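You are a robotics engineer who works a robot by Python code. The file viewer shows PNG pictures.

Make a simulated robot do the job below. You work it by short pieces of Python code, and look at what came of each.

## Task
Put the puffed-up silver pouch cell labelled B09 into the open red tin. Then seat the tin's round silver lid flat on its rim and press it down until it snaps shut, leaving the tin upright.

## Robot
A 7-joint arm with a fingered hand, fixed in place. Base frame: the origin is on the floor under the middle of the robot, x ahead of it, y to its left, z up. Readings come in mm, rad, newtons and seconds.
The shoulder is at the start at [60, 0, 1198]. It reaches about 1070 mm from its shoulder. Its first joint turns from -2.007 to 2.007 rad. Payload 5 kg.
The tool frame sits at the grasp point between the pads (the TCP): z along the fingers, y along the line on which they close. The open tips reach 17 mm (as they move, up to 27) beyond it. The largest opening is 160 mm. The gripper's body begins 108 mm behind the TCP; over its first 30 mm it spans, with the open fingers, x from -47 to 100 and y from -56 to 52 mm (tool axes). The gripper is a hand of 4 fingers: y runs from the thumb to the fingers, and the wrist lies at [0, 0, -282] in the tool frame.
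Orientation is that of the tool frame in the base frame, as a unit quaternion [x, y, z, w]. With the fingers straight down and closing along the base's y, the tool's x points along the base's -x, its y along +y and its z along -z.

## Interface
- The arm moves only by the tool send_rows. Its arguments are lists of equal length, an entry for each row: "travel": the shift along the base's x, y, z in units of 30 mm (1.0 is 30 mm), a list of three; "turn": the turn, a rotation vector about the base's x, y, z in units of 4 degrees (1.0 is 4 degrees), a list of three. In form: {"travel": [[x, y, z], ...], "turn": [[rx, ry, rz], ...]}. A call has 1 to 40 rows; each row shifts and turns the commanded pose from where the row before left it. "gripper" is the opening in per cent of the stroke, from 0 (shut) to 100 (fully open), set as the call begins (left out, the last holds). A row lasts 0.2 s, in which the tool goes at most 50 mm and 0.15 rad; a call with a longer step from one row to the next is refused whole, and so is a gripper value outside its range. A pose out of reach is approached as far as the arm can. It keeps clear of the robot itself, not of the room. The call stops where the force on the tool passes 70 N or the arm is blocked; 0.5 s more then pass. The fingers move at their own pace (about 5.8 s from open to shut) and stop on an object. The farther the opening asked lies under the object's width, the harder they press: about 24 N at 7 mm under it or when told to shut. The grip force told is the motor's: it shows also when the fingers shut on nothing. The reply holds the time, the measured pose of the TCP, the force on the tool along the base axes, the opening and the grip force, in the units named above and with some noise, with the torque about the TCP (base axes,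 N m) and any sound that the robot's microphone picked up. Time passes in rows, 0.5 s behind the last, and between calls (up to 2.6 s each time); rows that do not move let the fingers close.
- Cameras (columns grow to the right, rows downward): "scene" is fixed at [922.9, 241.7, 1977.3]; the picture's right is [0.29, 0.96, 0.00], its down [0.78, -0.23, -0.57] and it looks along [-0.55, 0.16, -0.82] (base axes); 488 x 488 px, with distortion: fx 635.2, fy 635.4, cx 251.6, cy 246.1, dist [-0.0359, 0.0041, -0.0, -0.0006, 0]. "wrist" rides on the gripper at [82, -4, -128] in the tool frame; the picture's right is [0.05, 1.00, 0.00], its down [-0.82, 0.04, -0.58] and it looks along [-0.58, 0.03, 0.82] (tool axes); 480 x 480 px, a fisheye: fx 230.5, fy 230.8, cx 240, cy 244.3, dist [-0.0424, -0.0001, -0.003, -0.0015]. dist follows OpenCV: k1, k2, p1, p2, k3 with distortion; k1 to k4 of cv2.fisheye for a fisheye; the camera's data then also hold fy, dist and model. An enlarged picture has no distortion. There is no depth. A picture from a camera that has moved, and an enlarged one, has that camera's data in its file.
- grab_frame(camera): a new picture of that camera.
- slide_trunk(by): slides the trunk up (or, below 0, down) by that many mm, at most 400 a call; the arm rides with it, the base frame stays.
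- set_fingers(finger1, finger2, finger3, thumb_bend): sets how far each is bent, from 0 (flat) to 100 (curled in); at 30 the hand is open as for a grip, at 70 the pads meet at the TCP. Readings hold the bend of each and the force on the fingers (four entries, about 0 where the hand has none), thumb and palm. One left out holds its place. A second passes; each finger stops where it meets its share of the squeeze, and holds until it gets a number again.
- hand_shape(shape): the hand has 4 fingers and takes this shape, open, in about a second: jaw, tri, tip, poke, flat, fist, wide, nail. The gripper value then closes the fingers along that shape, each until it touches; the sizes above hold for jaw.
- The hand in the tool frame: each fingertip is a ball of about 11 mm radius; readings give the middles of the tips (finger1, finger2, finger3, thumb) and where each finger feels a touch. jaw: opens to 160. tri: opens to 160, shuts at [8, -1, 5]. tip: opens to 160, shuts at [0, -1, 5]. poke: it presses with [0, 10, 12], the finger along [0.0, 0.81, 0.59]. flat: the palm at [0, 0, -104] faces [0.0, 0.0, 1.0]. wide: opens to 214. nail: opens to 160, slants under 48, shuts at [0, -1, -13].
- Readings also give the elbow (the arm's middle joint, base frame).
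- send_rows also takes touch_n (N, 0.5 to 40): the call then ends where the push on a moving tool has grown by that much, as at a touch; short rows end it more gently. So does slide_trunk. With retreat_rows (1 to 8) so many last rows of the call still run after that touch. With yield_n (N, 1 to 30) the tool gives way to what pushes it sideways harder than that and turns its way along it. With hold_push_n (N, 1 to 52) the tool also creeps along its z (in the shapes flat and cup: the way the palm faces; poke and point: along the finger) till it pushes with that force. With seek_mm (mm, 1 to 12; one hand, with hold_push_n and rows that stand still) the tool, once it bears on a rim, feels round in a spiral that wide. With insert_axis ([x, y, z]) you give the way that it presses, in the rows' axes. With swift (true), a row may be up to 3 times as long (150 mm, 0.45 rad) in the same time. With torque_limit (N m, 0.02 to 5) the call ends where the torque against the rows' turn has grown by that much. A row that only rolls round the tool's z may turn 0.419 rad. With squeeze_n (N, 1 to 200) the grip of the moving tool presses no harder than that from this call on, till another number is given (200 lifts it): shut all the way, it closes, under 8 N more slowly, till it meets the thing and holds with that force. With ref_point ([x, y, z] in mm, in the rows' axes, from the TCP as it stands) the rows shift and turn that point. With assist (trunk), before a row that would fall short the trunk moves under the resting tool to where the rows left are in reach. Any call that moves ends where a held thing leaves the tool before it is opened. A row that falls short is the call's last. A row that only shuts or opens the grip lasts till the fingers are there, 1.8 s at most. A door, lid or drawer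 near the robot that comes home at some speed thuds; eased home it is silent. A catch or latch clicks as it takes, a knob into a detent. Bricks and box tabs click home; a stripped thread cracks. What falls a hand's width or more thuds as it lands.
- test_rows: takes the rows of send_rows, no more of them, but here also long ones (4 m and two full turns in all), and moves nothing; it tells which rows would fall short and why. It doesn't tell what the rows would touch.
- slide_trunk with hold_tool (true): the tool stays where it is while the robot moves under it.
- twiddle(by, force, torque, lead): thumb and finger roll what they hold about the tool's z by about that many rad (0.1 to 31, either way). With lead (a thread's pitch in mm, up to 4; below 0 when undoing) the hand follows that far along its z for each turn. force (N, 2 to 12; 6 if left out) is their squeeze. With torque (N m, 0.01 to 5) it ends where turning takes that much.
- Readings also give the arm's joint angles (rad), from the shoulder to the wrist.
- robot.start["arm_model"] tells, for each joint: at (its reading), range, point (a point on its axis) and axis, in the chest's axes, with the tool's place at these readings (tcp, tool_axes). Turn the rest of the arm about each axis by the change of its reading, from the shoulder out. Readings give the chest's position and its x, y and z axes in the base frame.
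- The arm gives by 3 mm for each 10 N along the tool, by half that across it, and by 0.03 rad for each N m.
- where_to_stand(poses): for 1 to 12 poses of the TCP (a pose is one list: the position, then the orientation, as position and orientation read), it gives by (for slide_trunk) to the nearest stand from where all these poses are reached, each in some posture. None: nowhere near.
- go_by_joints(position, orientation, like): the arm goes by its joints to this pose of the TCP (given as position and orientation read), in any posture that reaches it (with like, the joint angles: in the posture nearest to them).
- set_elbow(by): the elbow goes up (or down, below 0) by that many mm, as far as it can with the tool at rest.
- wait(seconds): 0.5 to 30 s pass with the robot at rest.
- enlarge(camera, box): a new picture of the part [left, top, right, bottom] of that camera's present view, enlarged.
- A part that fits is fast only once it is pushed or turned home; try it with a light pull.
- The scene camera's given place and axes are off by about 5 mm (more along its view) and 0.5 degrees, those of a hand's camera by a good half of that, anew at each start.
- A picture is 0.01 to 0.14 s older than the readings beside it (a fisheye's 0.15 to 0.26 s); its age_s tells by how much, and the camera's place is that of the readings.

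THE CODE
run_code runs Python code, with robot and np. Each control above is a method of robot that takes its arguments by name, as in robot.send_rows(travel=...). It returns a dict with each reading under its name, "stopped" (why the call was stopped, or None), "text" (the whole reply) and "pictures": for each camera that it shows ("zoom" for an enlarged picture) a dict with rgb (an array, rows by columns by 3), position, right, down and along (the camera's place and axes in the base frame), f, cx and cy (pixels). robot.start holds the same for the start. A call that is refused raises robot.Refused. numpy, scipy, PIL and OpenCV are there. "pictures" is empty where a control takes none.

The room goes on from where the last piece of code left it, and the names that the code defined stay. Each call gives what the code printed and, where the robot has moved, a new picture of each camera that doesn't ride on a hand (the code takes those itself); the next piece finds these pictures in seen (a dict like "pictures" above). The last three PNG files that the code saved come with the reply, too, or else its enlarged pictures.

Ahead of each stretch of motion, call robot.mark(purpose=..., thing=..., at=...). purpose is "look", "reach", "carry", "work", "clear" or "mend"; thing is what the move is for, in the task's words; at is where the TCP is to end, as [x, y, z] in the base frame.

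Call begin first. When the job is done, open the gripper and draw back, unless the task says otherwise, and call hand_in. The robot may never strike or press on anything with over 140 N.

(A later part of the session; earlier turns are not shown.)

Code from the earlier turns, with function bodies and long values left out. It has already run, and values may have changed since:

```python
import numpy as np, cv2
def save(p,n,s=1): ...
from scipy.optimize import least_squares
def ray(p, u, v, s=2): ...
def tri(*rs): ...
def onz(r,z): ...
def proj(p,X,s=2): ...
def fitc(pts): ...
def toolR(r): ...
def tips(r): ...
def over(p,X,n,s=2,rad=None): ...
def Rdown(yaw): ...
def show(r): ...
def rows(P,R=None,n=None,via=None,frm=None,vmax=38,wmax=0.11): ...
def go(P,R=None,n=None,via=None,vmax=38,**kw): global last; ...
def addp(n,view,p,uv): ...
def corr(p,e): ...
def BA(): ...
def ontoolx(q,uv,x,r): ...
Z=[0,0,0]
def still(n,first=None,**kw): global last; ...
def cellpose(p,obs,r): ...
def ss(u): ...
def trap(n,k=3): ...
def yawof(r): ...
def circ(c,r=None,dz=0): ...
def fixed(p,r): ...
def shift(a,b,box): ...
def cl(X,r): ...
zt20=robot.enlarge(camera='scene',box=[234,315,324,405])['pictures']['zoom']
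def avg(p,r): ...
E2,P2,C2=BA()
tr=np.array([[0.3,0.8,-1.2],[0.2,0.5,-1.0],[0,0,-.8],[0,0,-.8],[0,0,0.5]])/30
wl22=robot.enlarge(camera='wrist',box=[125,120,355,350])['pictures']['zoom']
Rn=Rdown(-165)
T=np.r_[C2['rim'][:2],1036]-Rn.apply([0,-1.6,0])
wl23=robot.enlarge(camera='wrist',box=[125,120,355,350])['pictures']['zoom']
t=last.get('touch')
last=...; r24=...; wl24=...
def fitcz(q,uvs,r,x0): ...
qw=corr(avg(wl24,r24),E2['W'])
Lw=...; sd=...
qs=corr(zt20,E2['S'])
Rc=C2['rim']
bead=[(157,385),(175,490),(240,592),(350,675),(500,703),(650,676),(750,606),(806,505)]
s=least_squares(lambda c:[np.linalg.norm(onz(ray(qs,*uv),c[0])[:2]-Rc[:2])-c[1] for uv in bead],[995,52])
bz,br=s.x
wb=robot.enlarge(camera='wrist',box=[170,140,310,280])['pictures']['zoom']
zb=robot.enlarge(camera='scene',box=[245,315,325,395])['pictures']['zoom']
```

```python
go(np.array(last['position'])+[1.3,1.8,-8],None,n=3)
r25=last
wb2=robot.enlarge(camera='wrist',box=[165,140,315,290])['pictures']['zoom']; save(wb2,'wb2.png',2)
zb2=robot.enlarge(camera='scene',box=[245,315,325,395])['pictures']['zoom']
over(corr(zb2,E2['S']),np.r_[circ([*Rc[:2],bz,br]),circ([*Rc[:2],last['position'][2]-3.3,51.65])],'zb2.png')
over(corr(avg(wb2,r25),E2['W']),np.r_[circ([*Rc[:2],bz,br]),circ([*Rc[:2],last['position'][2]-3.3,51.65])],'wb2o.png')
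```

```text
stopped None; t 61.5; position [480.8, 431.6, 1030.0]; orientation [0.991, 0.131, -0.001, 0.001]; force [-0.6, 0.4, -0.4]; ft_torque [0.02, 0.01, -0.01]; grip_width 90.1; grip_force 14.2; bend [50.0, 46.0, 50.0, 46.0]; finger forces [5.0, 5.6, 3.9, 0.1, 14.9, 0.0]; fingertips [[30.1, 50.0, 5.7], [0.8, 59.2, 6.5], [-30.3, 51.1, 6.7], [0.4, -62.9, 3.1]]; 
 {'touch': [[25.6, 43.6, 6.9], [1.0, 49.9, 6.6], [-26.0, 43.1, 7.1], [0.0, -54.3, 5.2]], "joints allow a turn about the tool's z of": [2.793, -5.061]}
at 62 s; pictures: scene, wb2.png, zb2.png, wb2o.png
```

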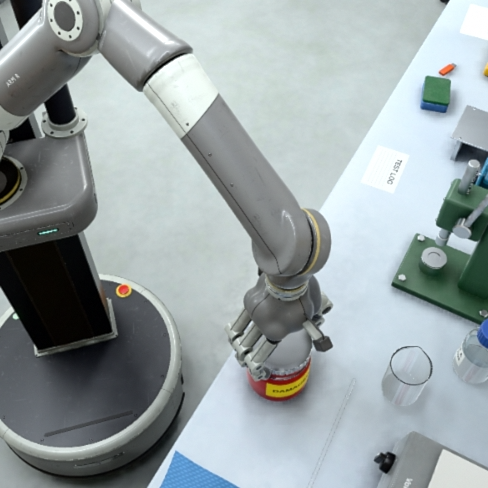

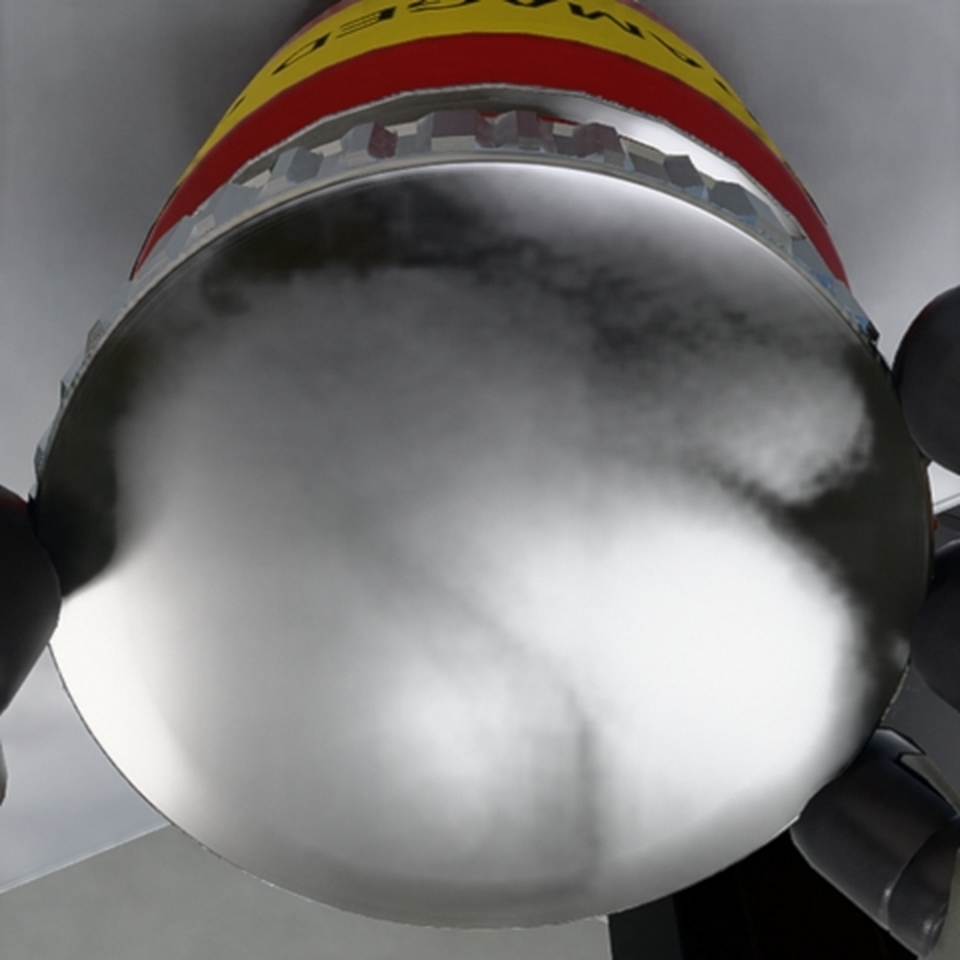

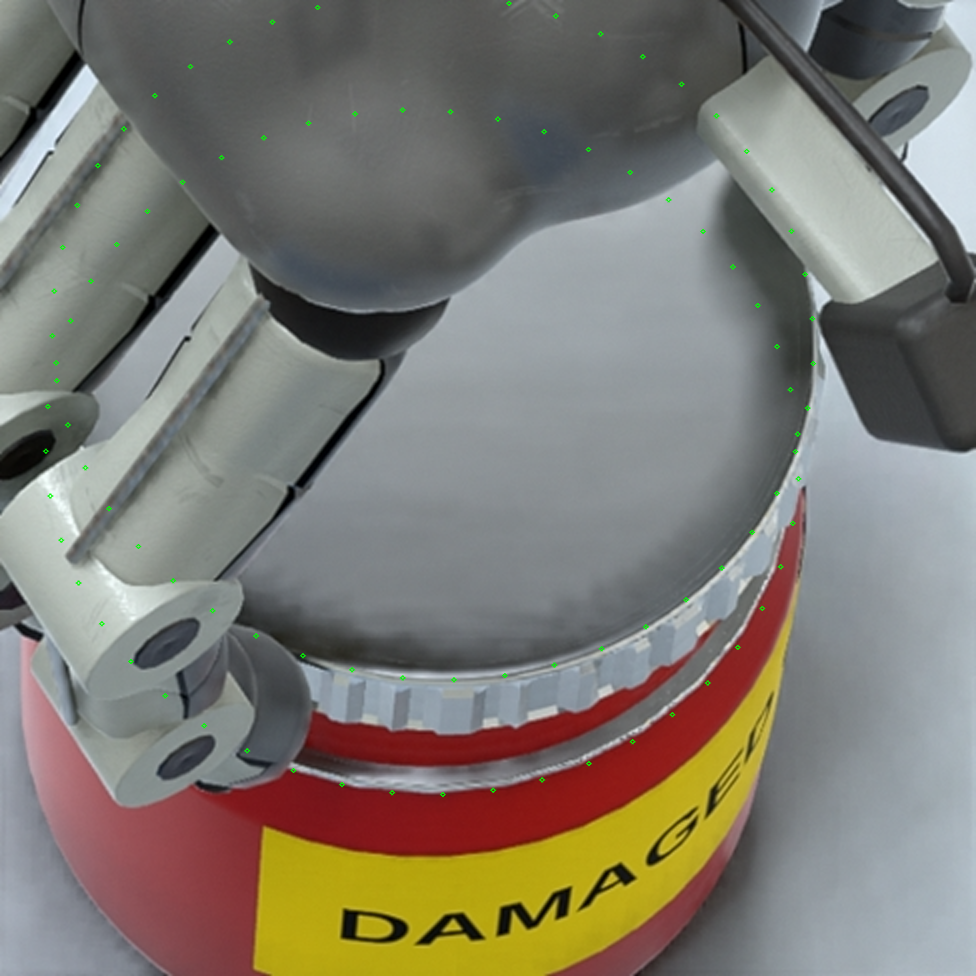

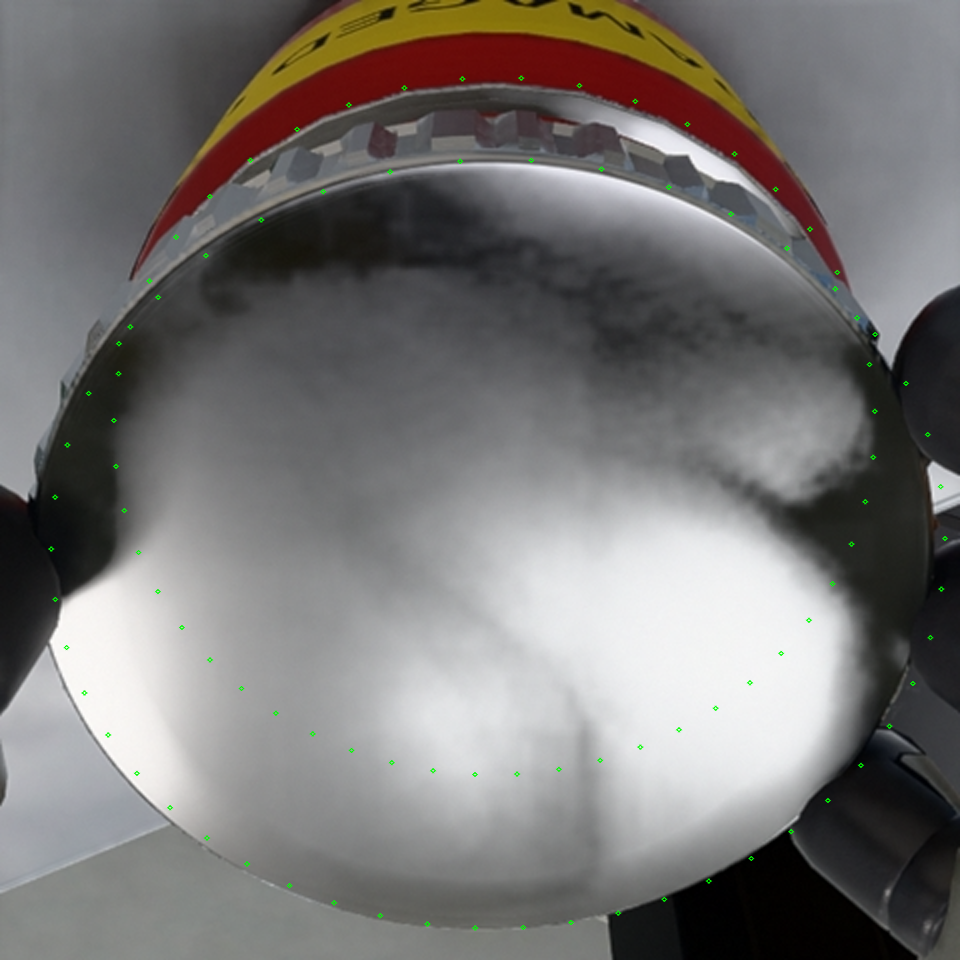

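```python
robot.mark(purpose='carry',thing='round silver lid',at=[480.7,431.2,1014])
tr=np.array([[-.1,-.4,-2]]+[[0,0,-2]]*10)/30
last=robot.send_rows(travel=tr.tolist(),turn=[Z]*len(tr),touch_n=5); show(last)
r26=last
def look(tag):
    w=robot.enlarge(camera='wrist',box=[125,120,355,350])['pictures']['zoom']; save(w,f'w{tag}.png',2)
    z=robot.enlarge(camera='scene',box=[234,315,324,405])['pictures']['zoom']
    over(corr(z,E2['S']),np.r_[circ([*Rc[:2],bz,br]),circ([*Rc[:2],1010,51.65])],f'z{tag}.png')
    return w,z
w26,z26=look(26)
```

```text
stopped stopped in row 4: the force on the tool changed by as much as was asked; the commanded pose now lies on the row's line, as far along as the tool got; t 62.9; position [479.4, 431.9, 1025.6]; orientation [0.991, 0.131, 0.0, 0.002]; force [-0.8, 0.4, 2.3]; ft_torque [-0.08, -0.03, -0.01]; grip_width 89.7; grip_force 14.0; bend [50.0, 46.0, 50.0, 46.0]; finger forces [5.6, 6.4, 4.4, 0.1, 15.8, 0.0]; fingertips [[30.1, 50.0, 5.7], [0.0, 58.7, 5.7], [-30.3, 51.1, 6.7], [0.4, -62.9, 3.1]]; 
 {'touch': [[26.4, 42.8, 6.3], [1.0, 50.3, 5.5], [-25.8, 44.1, 6.1], [-0.1, -53.5, 5.2]], "joints allow a turn about the tool's z of": [2.793, -5.061], 'stopped in row 4': "the force on the tool changed by as much as was asked; the commanded pose now lies on the row's line, as far along as the tool got"}
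at 63 s; pictures: scene, w26.png, z26.png
```

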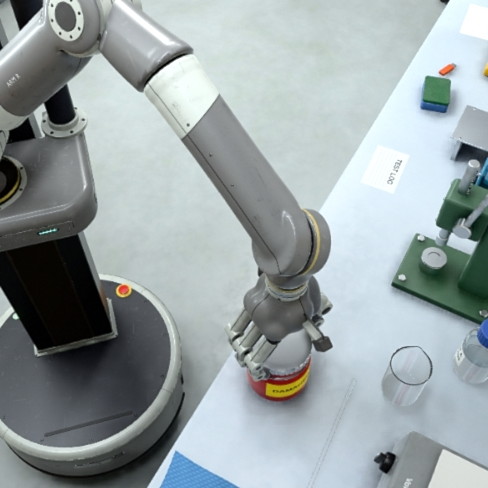

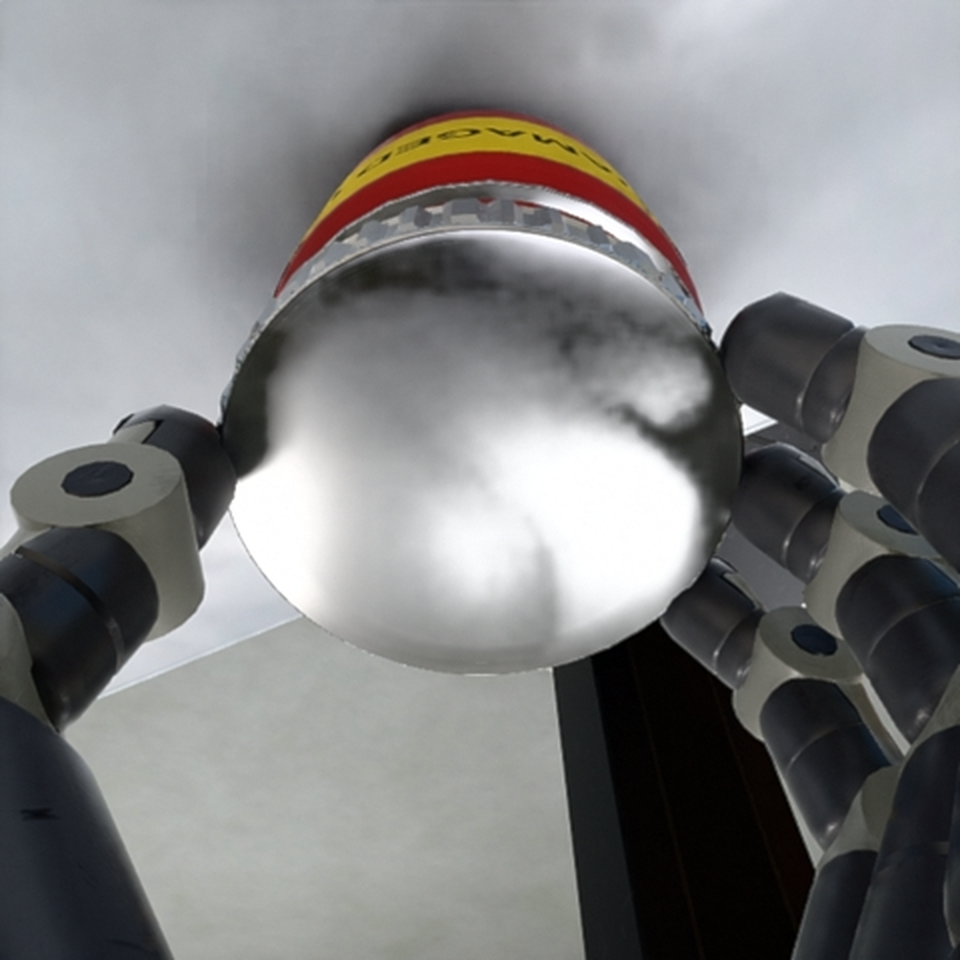

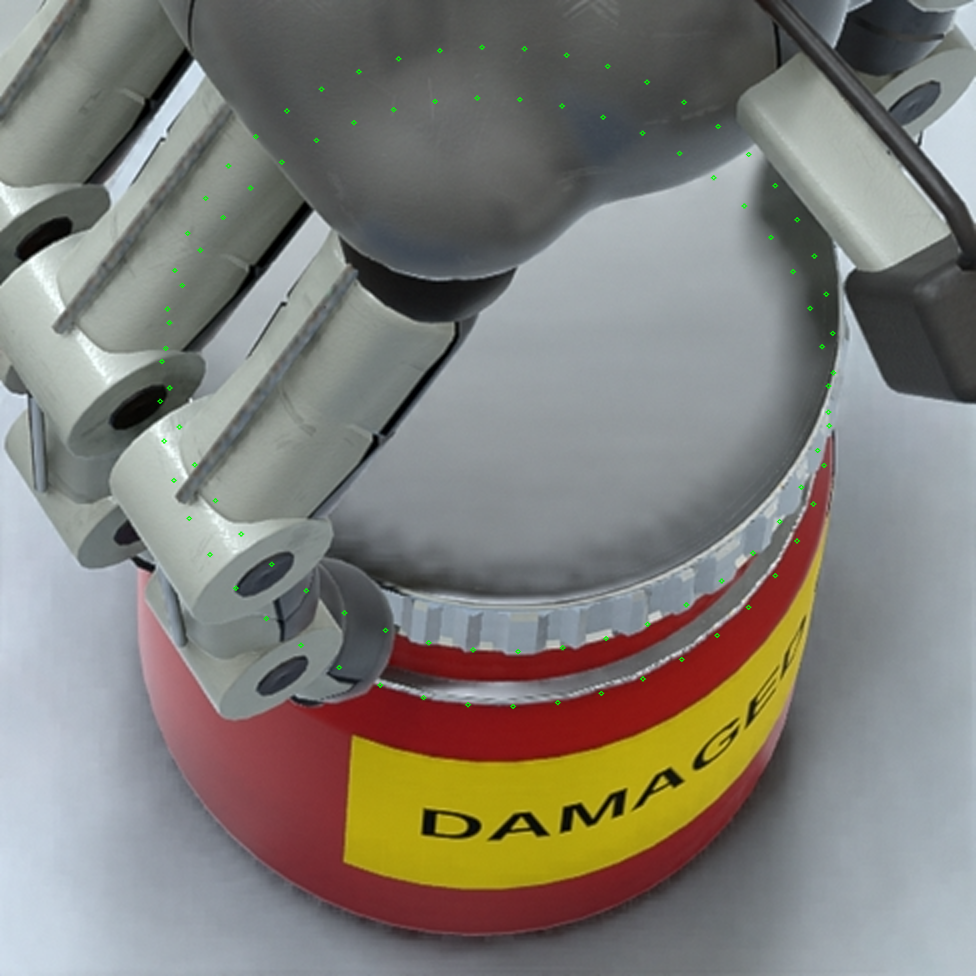

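```python
zq=robot.enlarge(camera='scene',box=[262,332,318,388])['pictures']['zoom']
over(corr(zq,E2['S']),np.r_[circ([*Rc[:2],bz,br]),circ([*Rc[:2],1022.7,51.65])],'zq.png')
wq=robot.enlarge(camera='wrist',box=[165,140,315,290])['pictures']['zoom']
qw=corr(avg(wq,r26),E2['W'])
lidpts=[(490,160),(390,170),(300,196),(200,253),(120,327),(60,425),(62,675),(130,778),(240,866),(350,912),(475,928),(600,915),(700,880),(780,825),(890,710),(925,600),(931,530),(885,362),(800,258),(700,200),(600,170)]
Lw,sd=fitcz(qw,lidpts,51.65,[479,430,1023]);print(Lw,sd,toolR(r26).T@(Lw-r26['position']))
over(qw,np.r_[circ([*Lw[:2],Lw[2]-14.6-16.25,br]),circ([*Lw,51.65])],'wq.png')
```

```text
[ 478.25  431.97 1023.07] 0.31264601984850793 [-1.09 -0.38  2.53]
at 63 s; pictures: zq.png, wq.png
```

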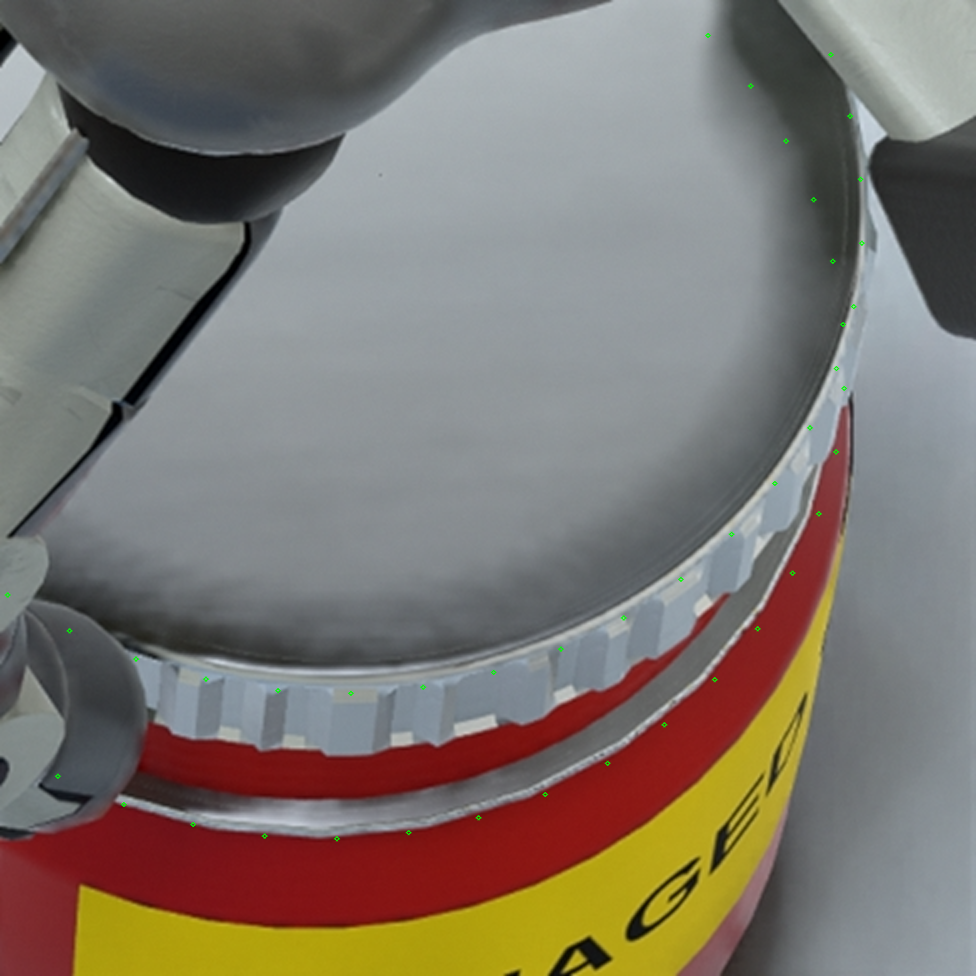

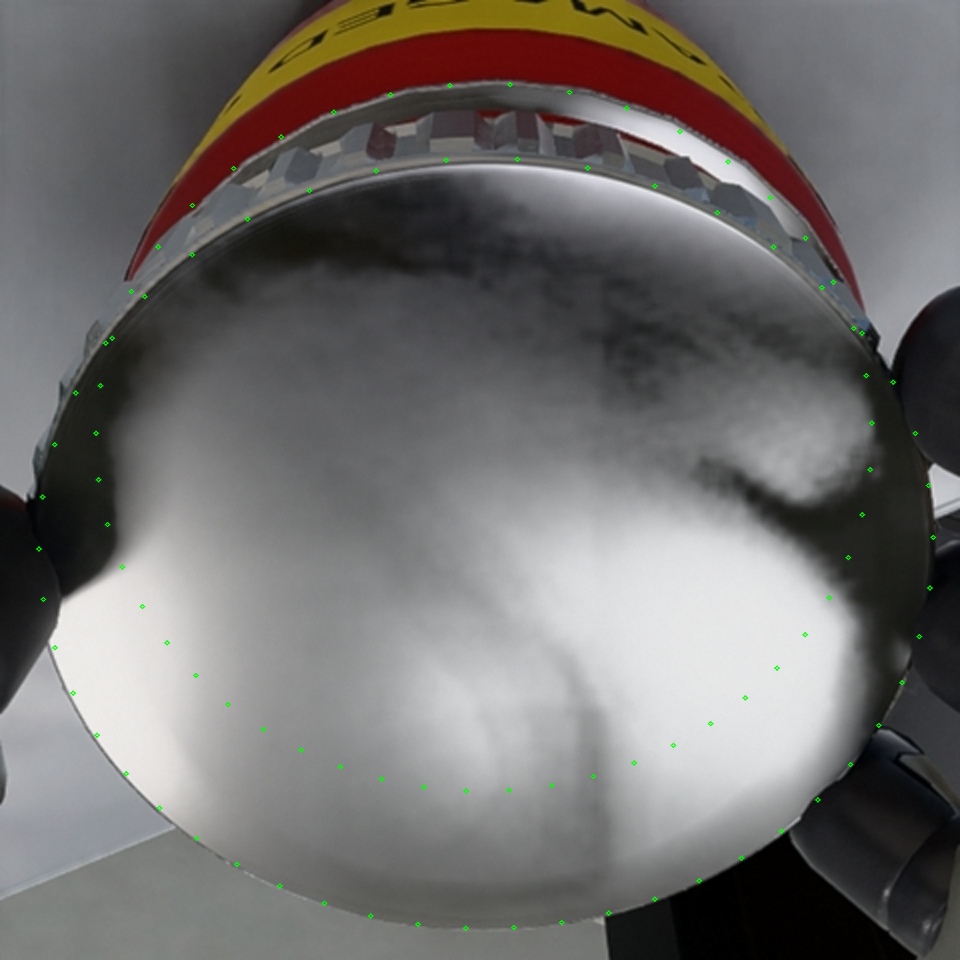

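```python
tr=np.array([[.2,-.4,1.0],[.6,-1.0,0],[0,0,-1],[0,0,-1.5]]+[[0,0,-2]]*7)/30
last=robot.send_rows(travel=tr.tolist(),turn=[Z]*len(tr),touch_n=5); show(last)
r27=last
w27,z27=look(27)
```

```text
stopped stopped in row 7: the force on the tool changed by as much as was asked; the commanded pose now lies on the row's line, as far along as the tool got; t 64.7; position [482.2, 429.4, 1025.1]; orientation [0.991, 0.131, 0.0, -0.002]; force [0.7, -0.2, 3.3]; ft_torque [0.11, 0.04, -0.01]; grip_width 89.6; grip_force 13.6; bend [50.0, 46.0, 50.0, 46.0]; finger forces [5.3, 6.1, 4.2, 0.0, 15.3, 0.0]; fingertips [[30.1, 50.0, 5.7], [0.0, 58.7, 5.7], [-29.9, 51.4, 5.9], [0.4, -62.9, 3.1]]; 
 {'touch': [[25.8, 43.5, 5.5], [1.0, 50.1, 5.5], [-26.8, 43.7, 5.3], [-0.4, -54.7, 3.4]], "joints allow a turn about the tool's z of": [2.793, -5.061], 'stopped in row 7': "the force on the tool changed by as much as was asked; the commanded pose now lies on the row's line, as far along as the tool got"}
at 65 s; pictures: scene, w27.png, z27.png
```

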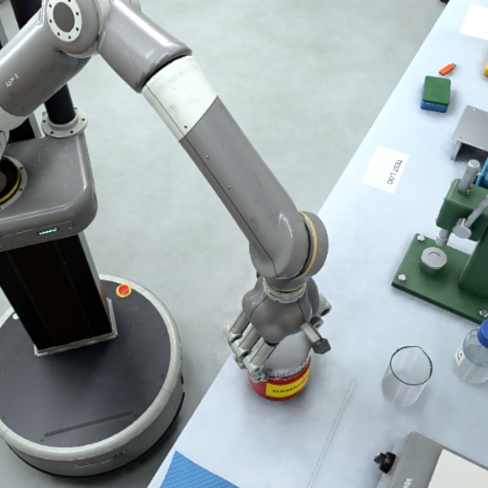

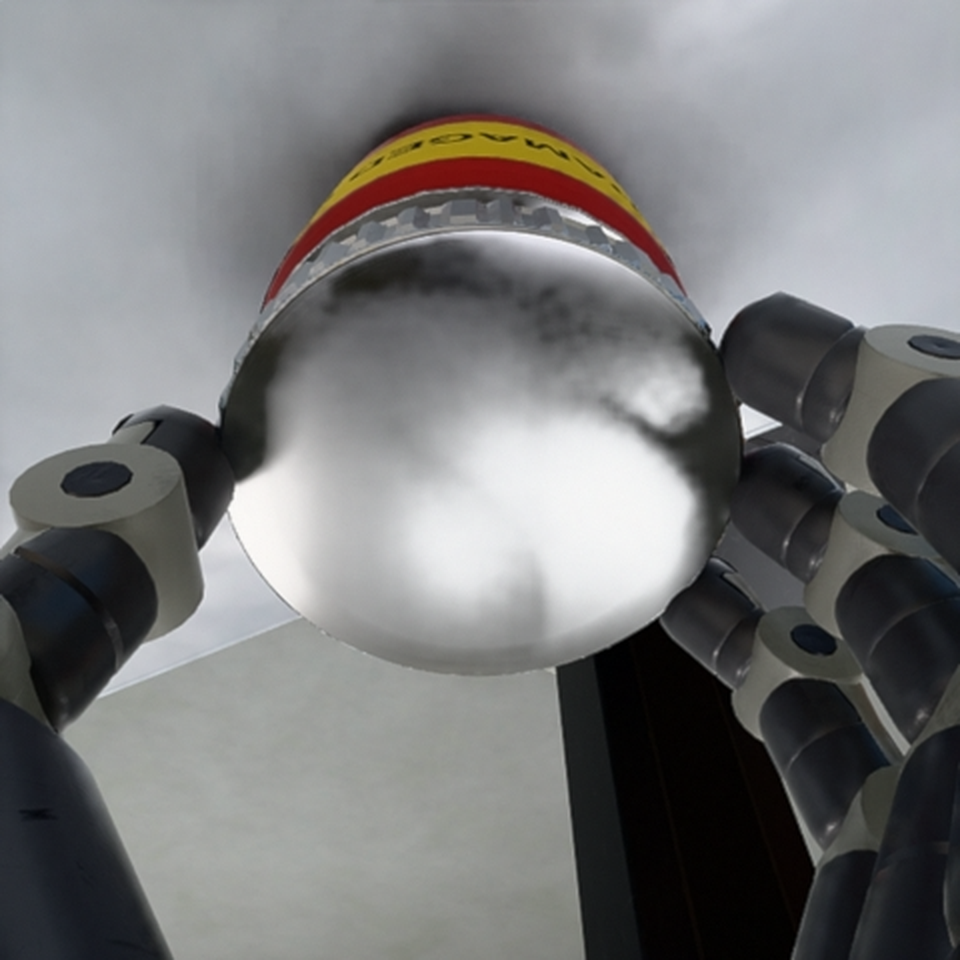

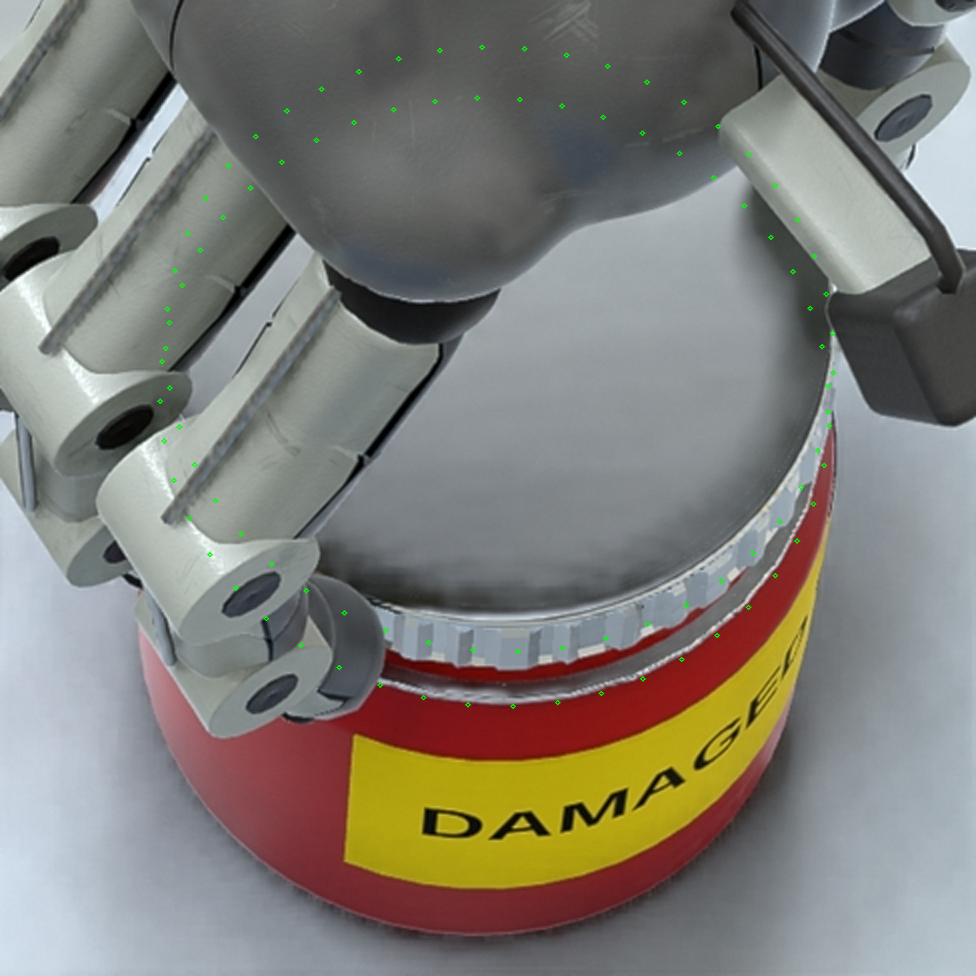

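```python
tr=np.array([[-.1,.2,1.2],[-.3,.5,0.2]])/30
last=robot.send_rows(travel=tr.tolist(),turn=[Z]*len(tr)); show(last)
r28=last
w28,z28=look(28)
def tm(a,b,box,m=40):
    l,t,r,bt=box
    A=cv2.resize(a['rgb'],None,fx=2,fy=2,interpolation=cv2.INTER_CUBIC);B=cv2.resize(b['rgb'],None,fx=2,fy=2,interpolation=cv2.INTER_CUBIC)
    R=cv2.matchTemplate(B[t-m:bt+m,l-m:r+m],A[t:bt,l:r],cv2.TM_CCOEFF_NORMED);j,i=np.unravel_index(R.argmax(),R.shape)
    f=lambda a,b,c:(a-c)/(2*(a-2*b+c))
    try: return np.array([i-m+f(*R[j,i-1:i+2]),j-m+f(*R[j-1:j+2,i]),R.max()])
    except: return np.array([i-m,j-m,R.max()])
for z,w in ((z27,w27),(z28,w28)): print('finger',tm(z26,z,[215,630,340,715]),'tin',tm(z26,z,[400,770,700,860]),'wrist label',tm(w26,w,[400,118,600,160]))
```

```text
stopped None; t 65.3; position [479.5, 429.2, 1024.1]; orientation [0.991, 0.131, 0.0, -0.002]; force [0.0, -0.6, -0.2]; ft_torque [-0.01, -0.03, 0.01]; grip_width 89.6; grip_force 14.0; bend [50.0, 46.0, 50.0, 46.0]; finger forces [5.4, 6.2, 4.3, 0.0, 15.2, 0.1]; fingertips [[30.1, 50.0, 5.7], [0.0, 58.7, 5.7], [-29.9, 51.4, 5.9], [0.4, -62.9, 3.1]]; 
 {'touch': [[25.7, 43.2, 6.1], [0.5, 49.1, 5.4], [-26.5, 43.7, 5.6], [0.1, -54.6, 4.4]], "joints allow a turn about the tool's z of": [2.793, -5.061]}
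finger [-10.23  17.6    0.97] tin [ 0.88 -0.5   0.99] wrist label [-7.9   4.88  0.98]
finger [-7.06  9.97  0.98] tin [0.98 0.25 1.  ] wrist label [-6.97  4.27  0.98]
at 65 s; pictures: scene, w28.png, z28.png
```

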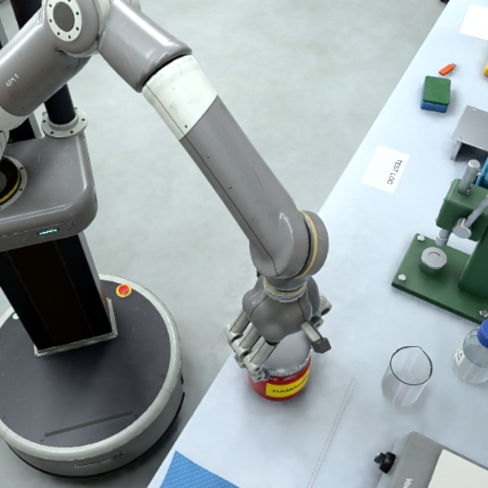

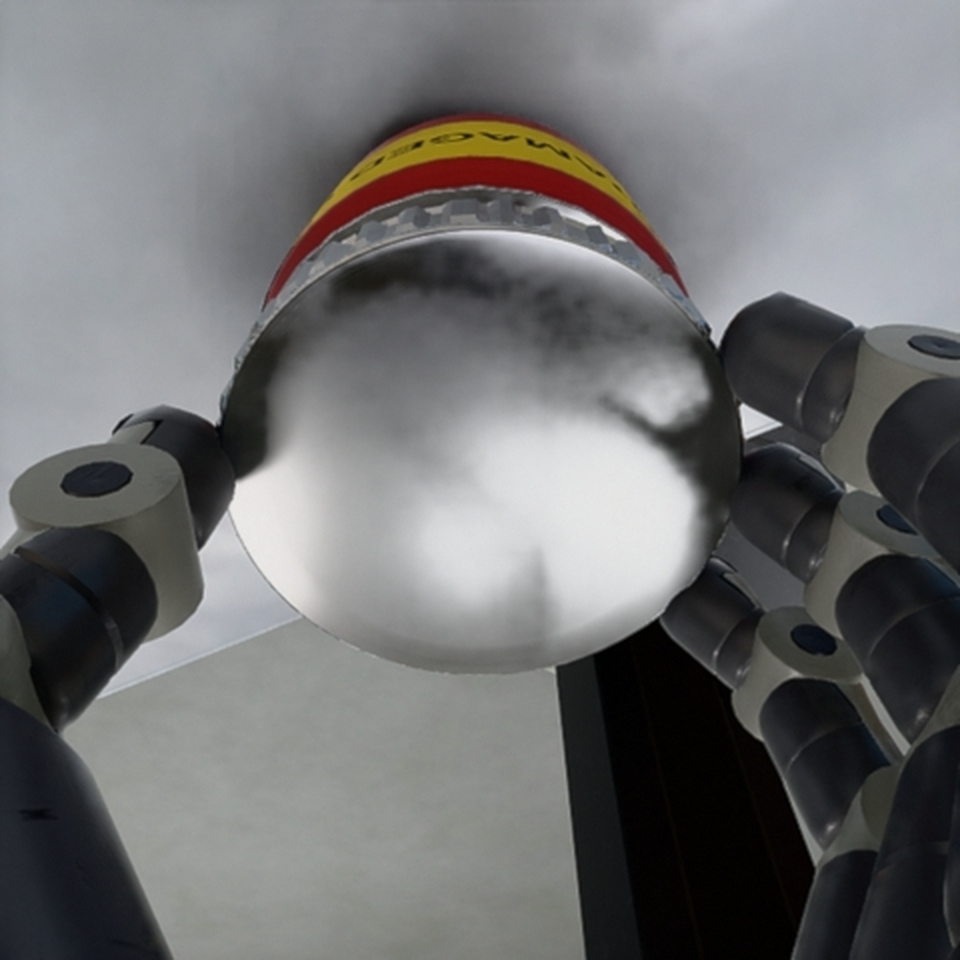

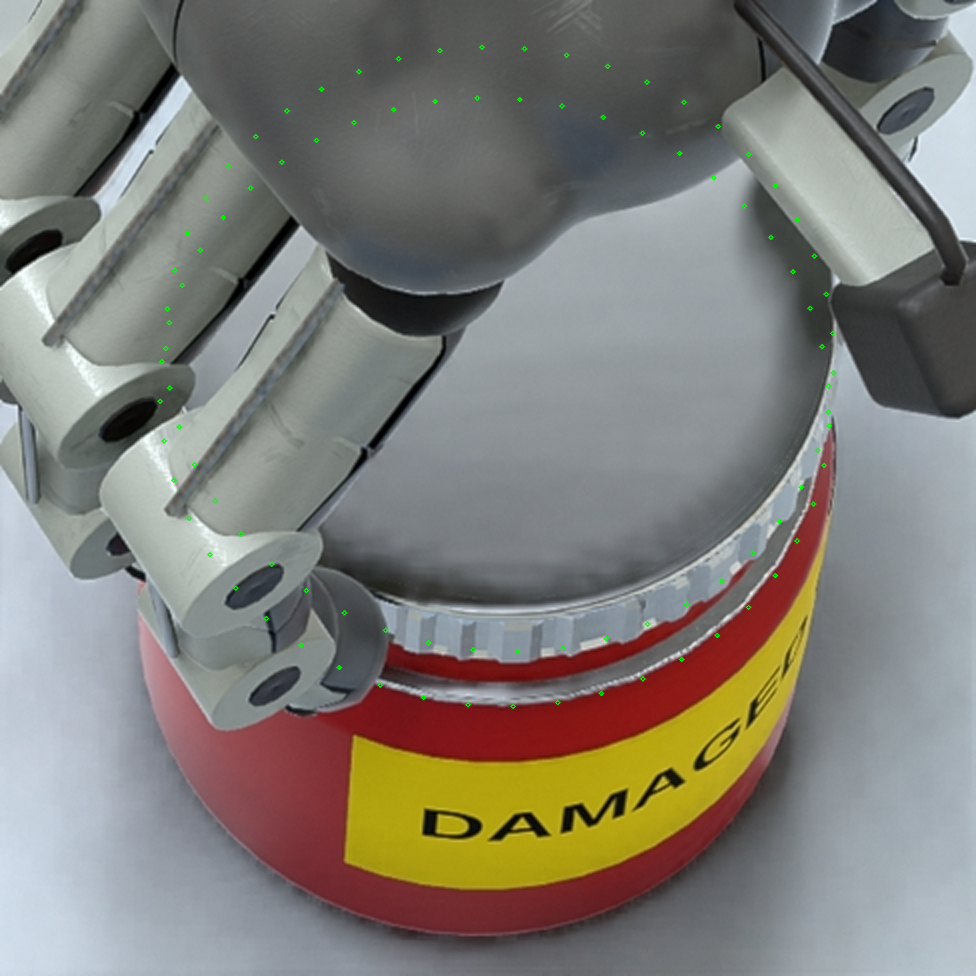

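```python
tr=np.array([[-.3,.35,0],[0,0,-.8],[0,0,-1.2],[0,0,-1.5]]+[[0,0,-2]]*7)/30
last=robot.send_rows(travel=tr.tolist(),turn=[Z]*len(tr),touch_n=5); show(last)
r29=last
w29,z29=look(29)
print('finger',tm(z26,z29,[215,630,340,715],60),'tin',tm(z26,z29,[400,770,700,860]),'wrist label',tm(w26,w29,[400,118,600,160]))
```

```text
stopped stopped in row 10: the force on the tool changed by as much as was asked; the commanded pose now lies on the row's line, as far along as the tool got; t 67.9; position [480.6, 430.1, 1016.0]; orientation [0.991, 0.131, -0.001, 0.0]; force [0.3, -0.3, 2.4]; ft_torque [-0.06, -0.03, -0.02]; grip_width 89.6; grip_force 14.2; bend [50.0, 46.0, 50.0, 46.0]; finger forces [5.3, 6.1, 4.2, 0.1, 15.5, 0.0]; fingertips [[30.1, 50.0, 5.7], [0.0, 58.7, 5.7], [-30.0, 51.4, 6.1], [0.4, -62.9, 3.1]]; 
 {'touch': [[25.3, 42.9, 6.5], [1.0, 50.0, 5.6], [-26.1, 44.0, 6.7], [-1.1, -53.4, 5.2]], "joints allow a turn about the tool's z of": [2.793, -5.061], 'stopped in row 10': "the force on the tool changed by as much as was asked; the commanded pose now lies on the row's line, as far along as the tool got"}
finger [-5.09 38.04  0.97] tin [0.97 0.31 0.99] wrist label [-2.46  9.72  0.88]
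at 68 s; pictures: scene, w29.png, z29.png
```

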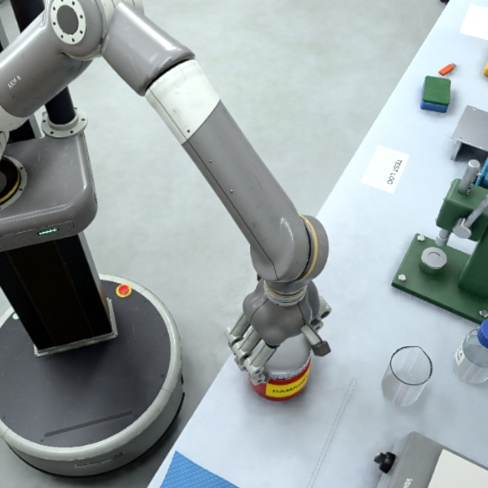

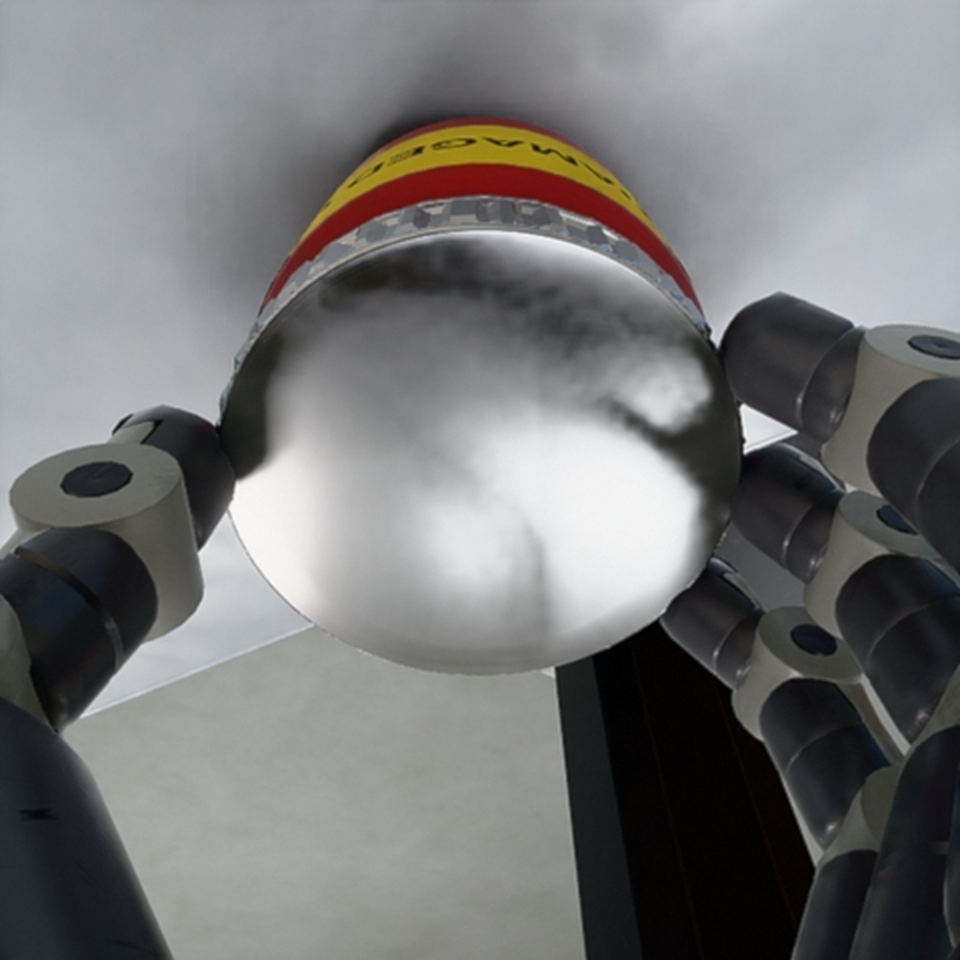

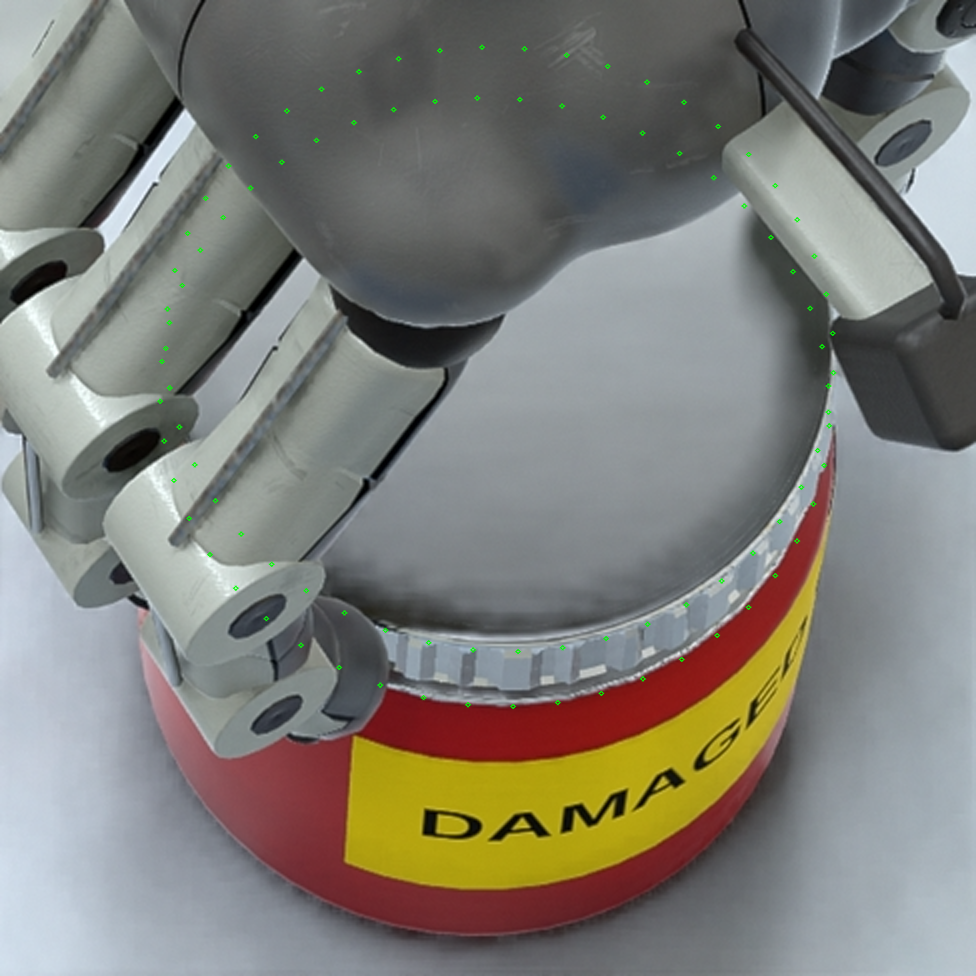

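```python
robot.mark(purpose='work',thing='round silver lid',at=[480.4,430.1,1012.5])
tr=np.array([Z]+[[0,0,-1.5]]*8)/30
last=robot.send_rows(travel=tr.tolist(),turn=[Z]*len(tr),touch_n=32,gripper=40,squeeze_n=24); show(last)
r30=last
w30,z30=look(30)
print('finger',tm(z29,z30,[215,670,340,755],60),'lid',tm(z29,z30,[450,620,650,675]),'tin',tm(z29,z30,[400,770,700,860]))
```

```text
stopped None; t 69.9; position [481.3, 429.7, 1012.9]; orientation [0.991, 0.131, 0.003, -0.002]; force [-2.0, -1.1, 21.6]; ft_torque [-0.11, -0.01, -0.06]; grip_width 89.1; grip_force 23.7; bend [50.0, 46.0, 50.0, 46.0]; finger forces [8.7, 9.1, 8.6, 0.0, 24.8, 0.0]; fingertips [[30.1, 50.0, 5.7], [0.0, 58.7, 5.7], [-29.8, 50.0, 5.4], [0.4, -62.9, 3.1]]; 
 {'touch': [[25.8, 42.5, 5.5], [1.3, 50.1, 6.0], [-25.9, 44.1, 6.4], [0.1, -54.3, 4.0]], "joints allow a turn about the tool's z of": [2.793, -5.236], 'heard': 'snap'}
finger [0.02 6.93 0.98] lid [-1.79  5.1   0.94] tin [0.13 0.68 0.99]
at 70 s; pictures: scene, w30.png, z30.png
```

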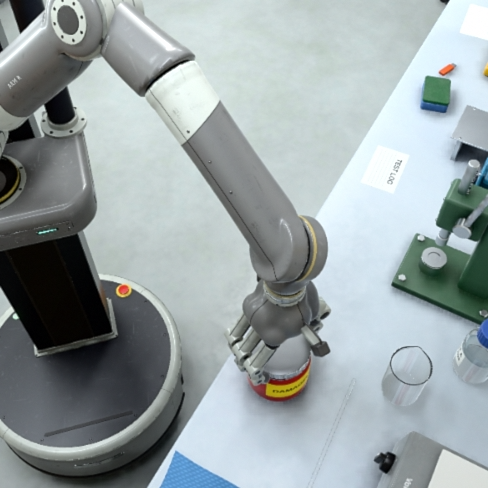

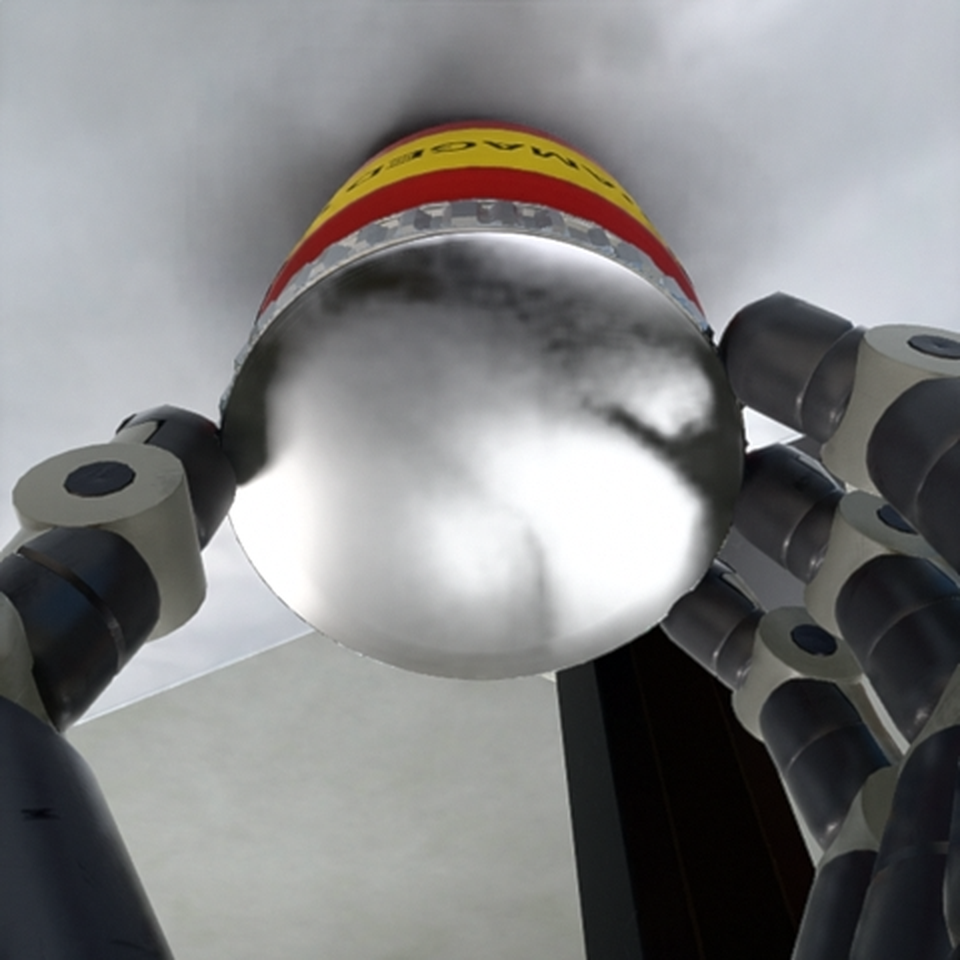

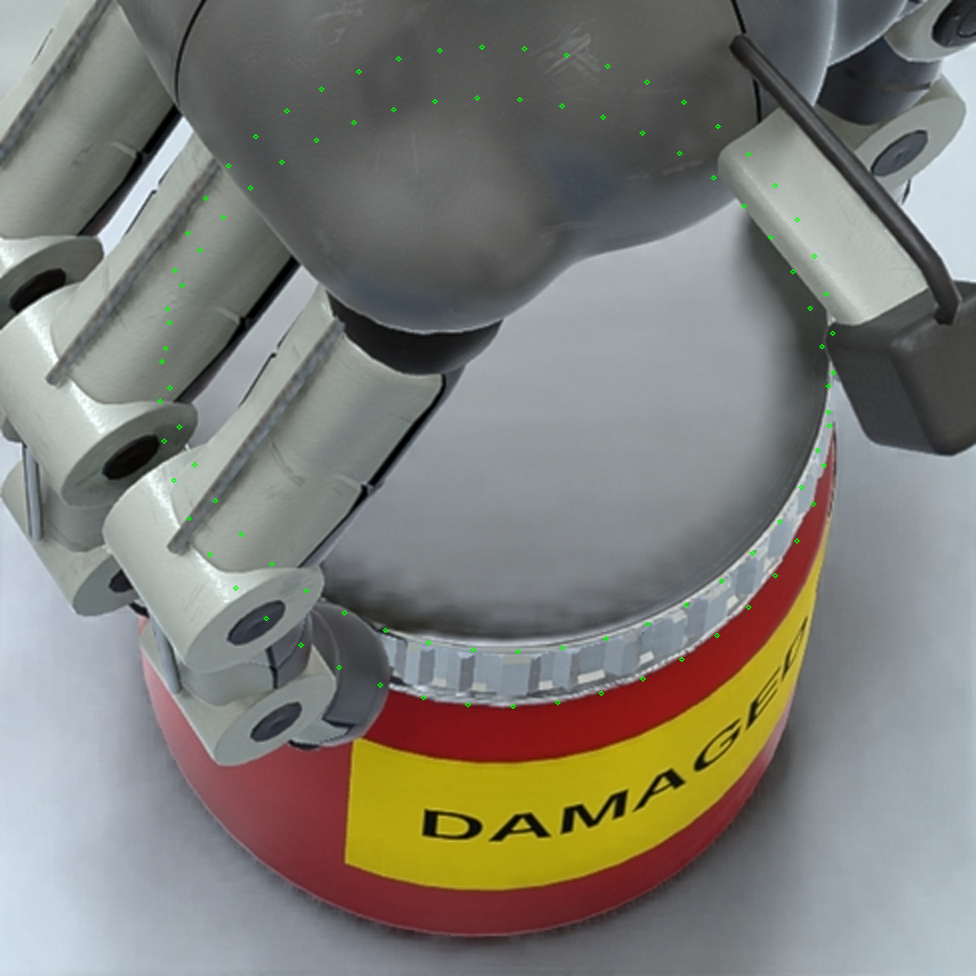

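```python
robot.mark(purpose='work',thing='round silver lid',at=[480.4,430.1,1016.5])
tr=np.array([[0,0,3],[0,0,4],[0,0,3],[0,0,2],[0,0,1.2],Z,Z])/30
last=robot.send_rows(travel=tr.tolist(),turn=[Z]*len(tr)); show(last)
r31=last
w31,z31=look(31)
print('finger',tm(z30,z31,[215,670,340,755],60),'lid',tm(z30,z31,[450,625,650,675]),'tin',tm(z30,z31,[400,770,700,860]))
```

```text
stopped None; t 71.7; position [479.9, 430.2, 1016.6]; orientation [0.991, 0.131, 0.0, -0.002]; force [0.5, 0.5, -1.7]; ft_torque [-0.01, -0.02, 0.03]; grip_width 89.7; grip_force 24.0; bend [50.0, 46.0, 50.0, 46.0]; finger forces [8.8, 8.9, 7.9, 0.0, 23.9, 0.0]; fingertips [[30.1, 50.0, 5.7], [0.0, 58.7, 5.7], [-29.8, 50.0, 5.4], [0.4, -62.9, 3.1]]; 
 {'mean force': [-0.02, -0.21, -1.73], 'touch': [[26.8, 43.0, 6.2], [0.9, 51.1, 5.7], [-25.8, 43.8, 6.2], [0.3, -53.4, 5.2]], "joints allow a turn about the tool's z of": [2.793, -5.061]}
finger [ -0.03 -10.94   0.99] lid [-1.53 -8.28  0.97] tin [-2.41 -9.16  0.99]
at 72 s; pictures: scene, w31.png, z31.png
```

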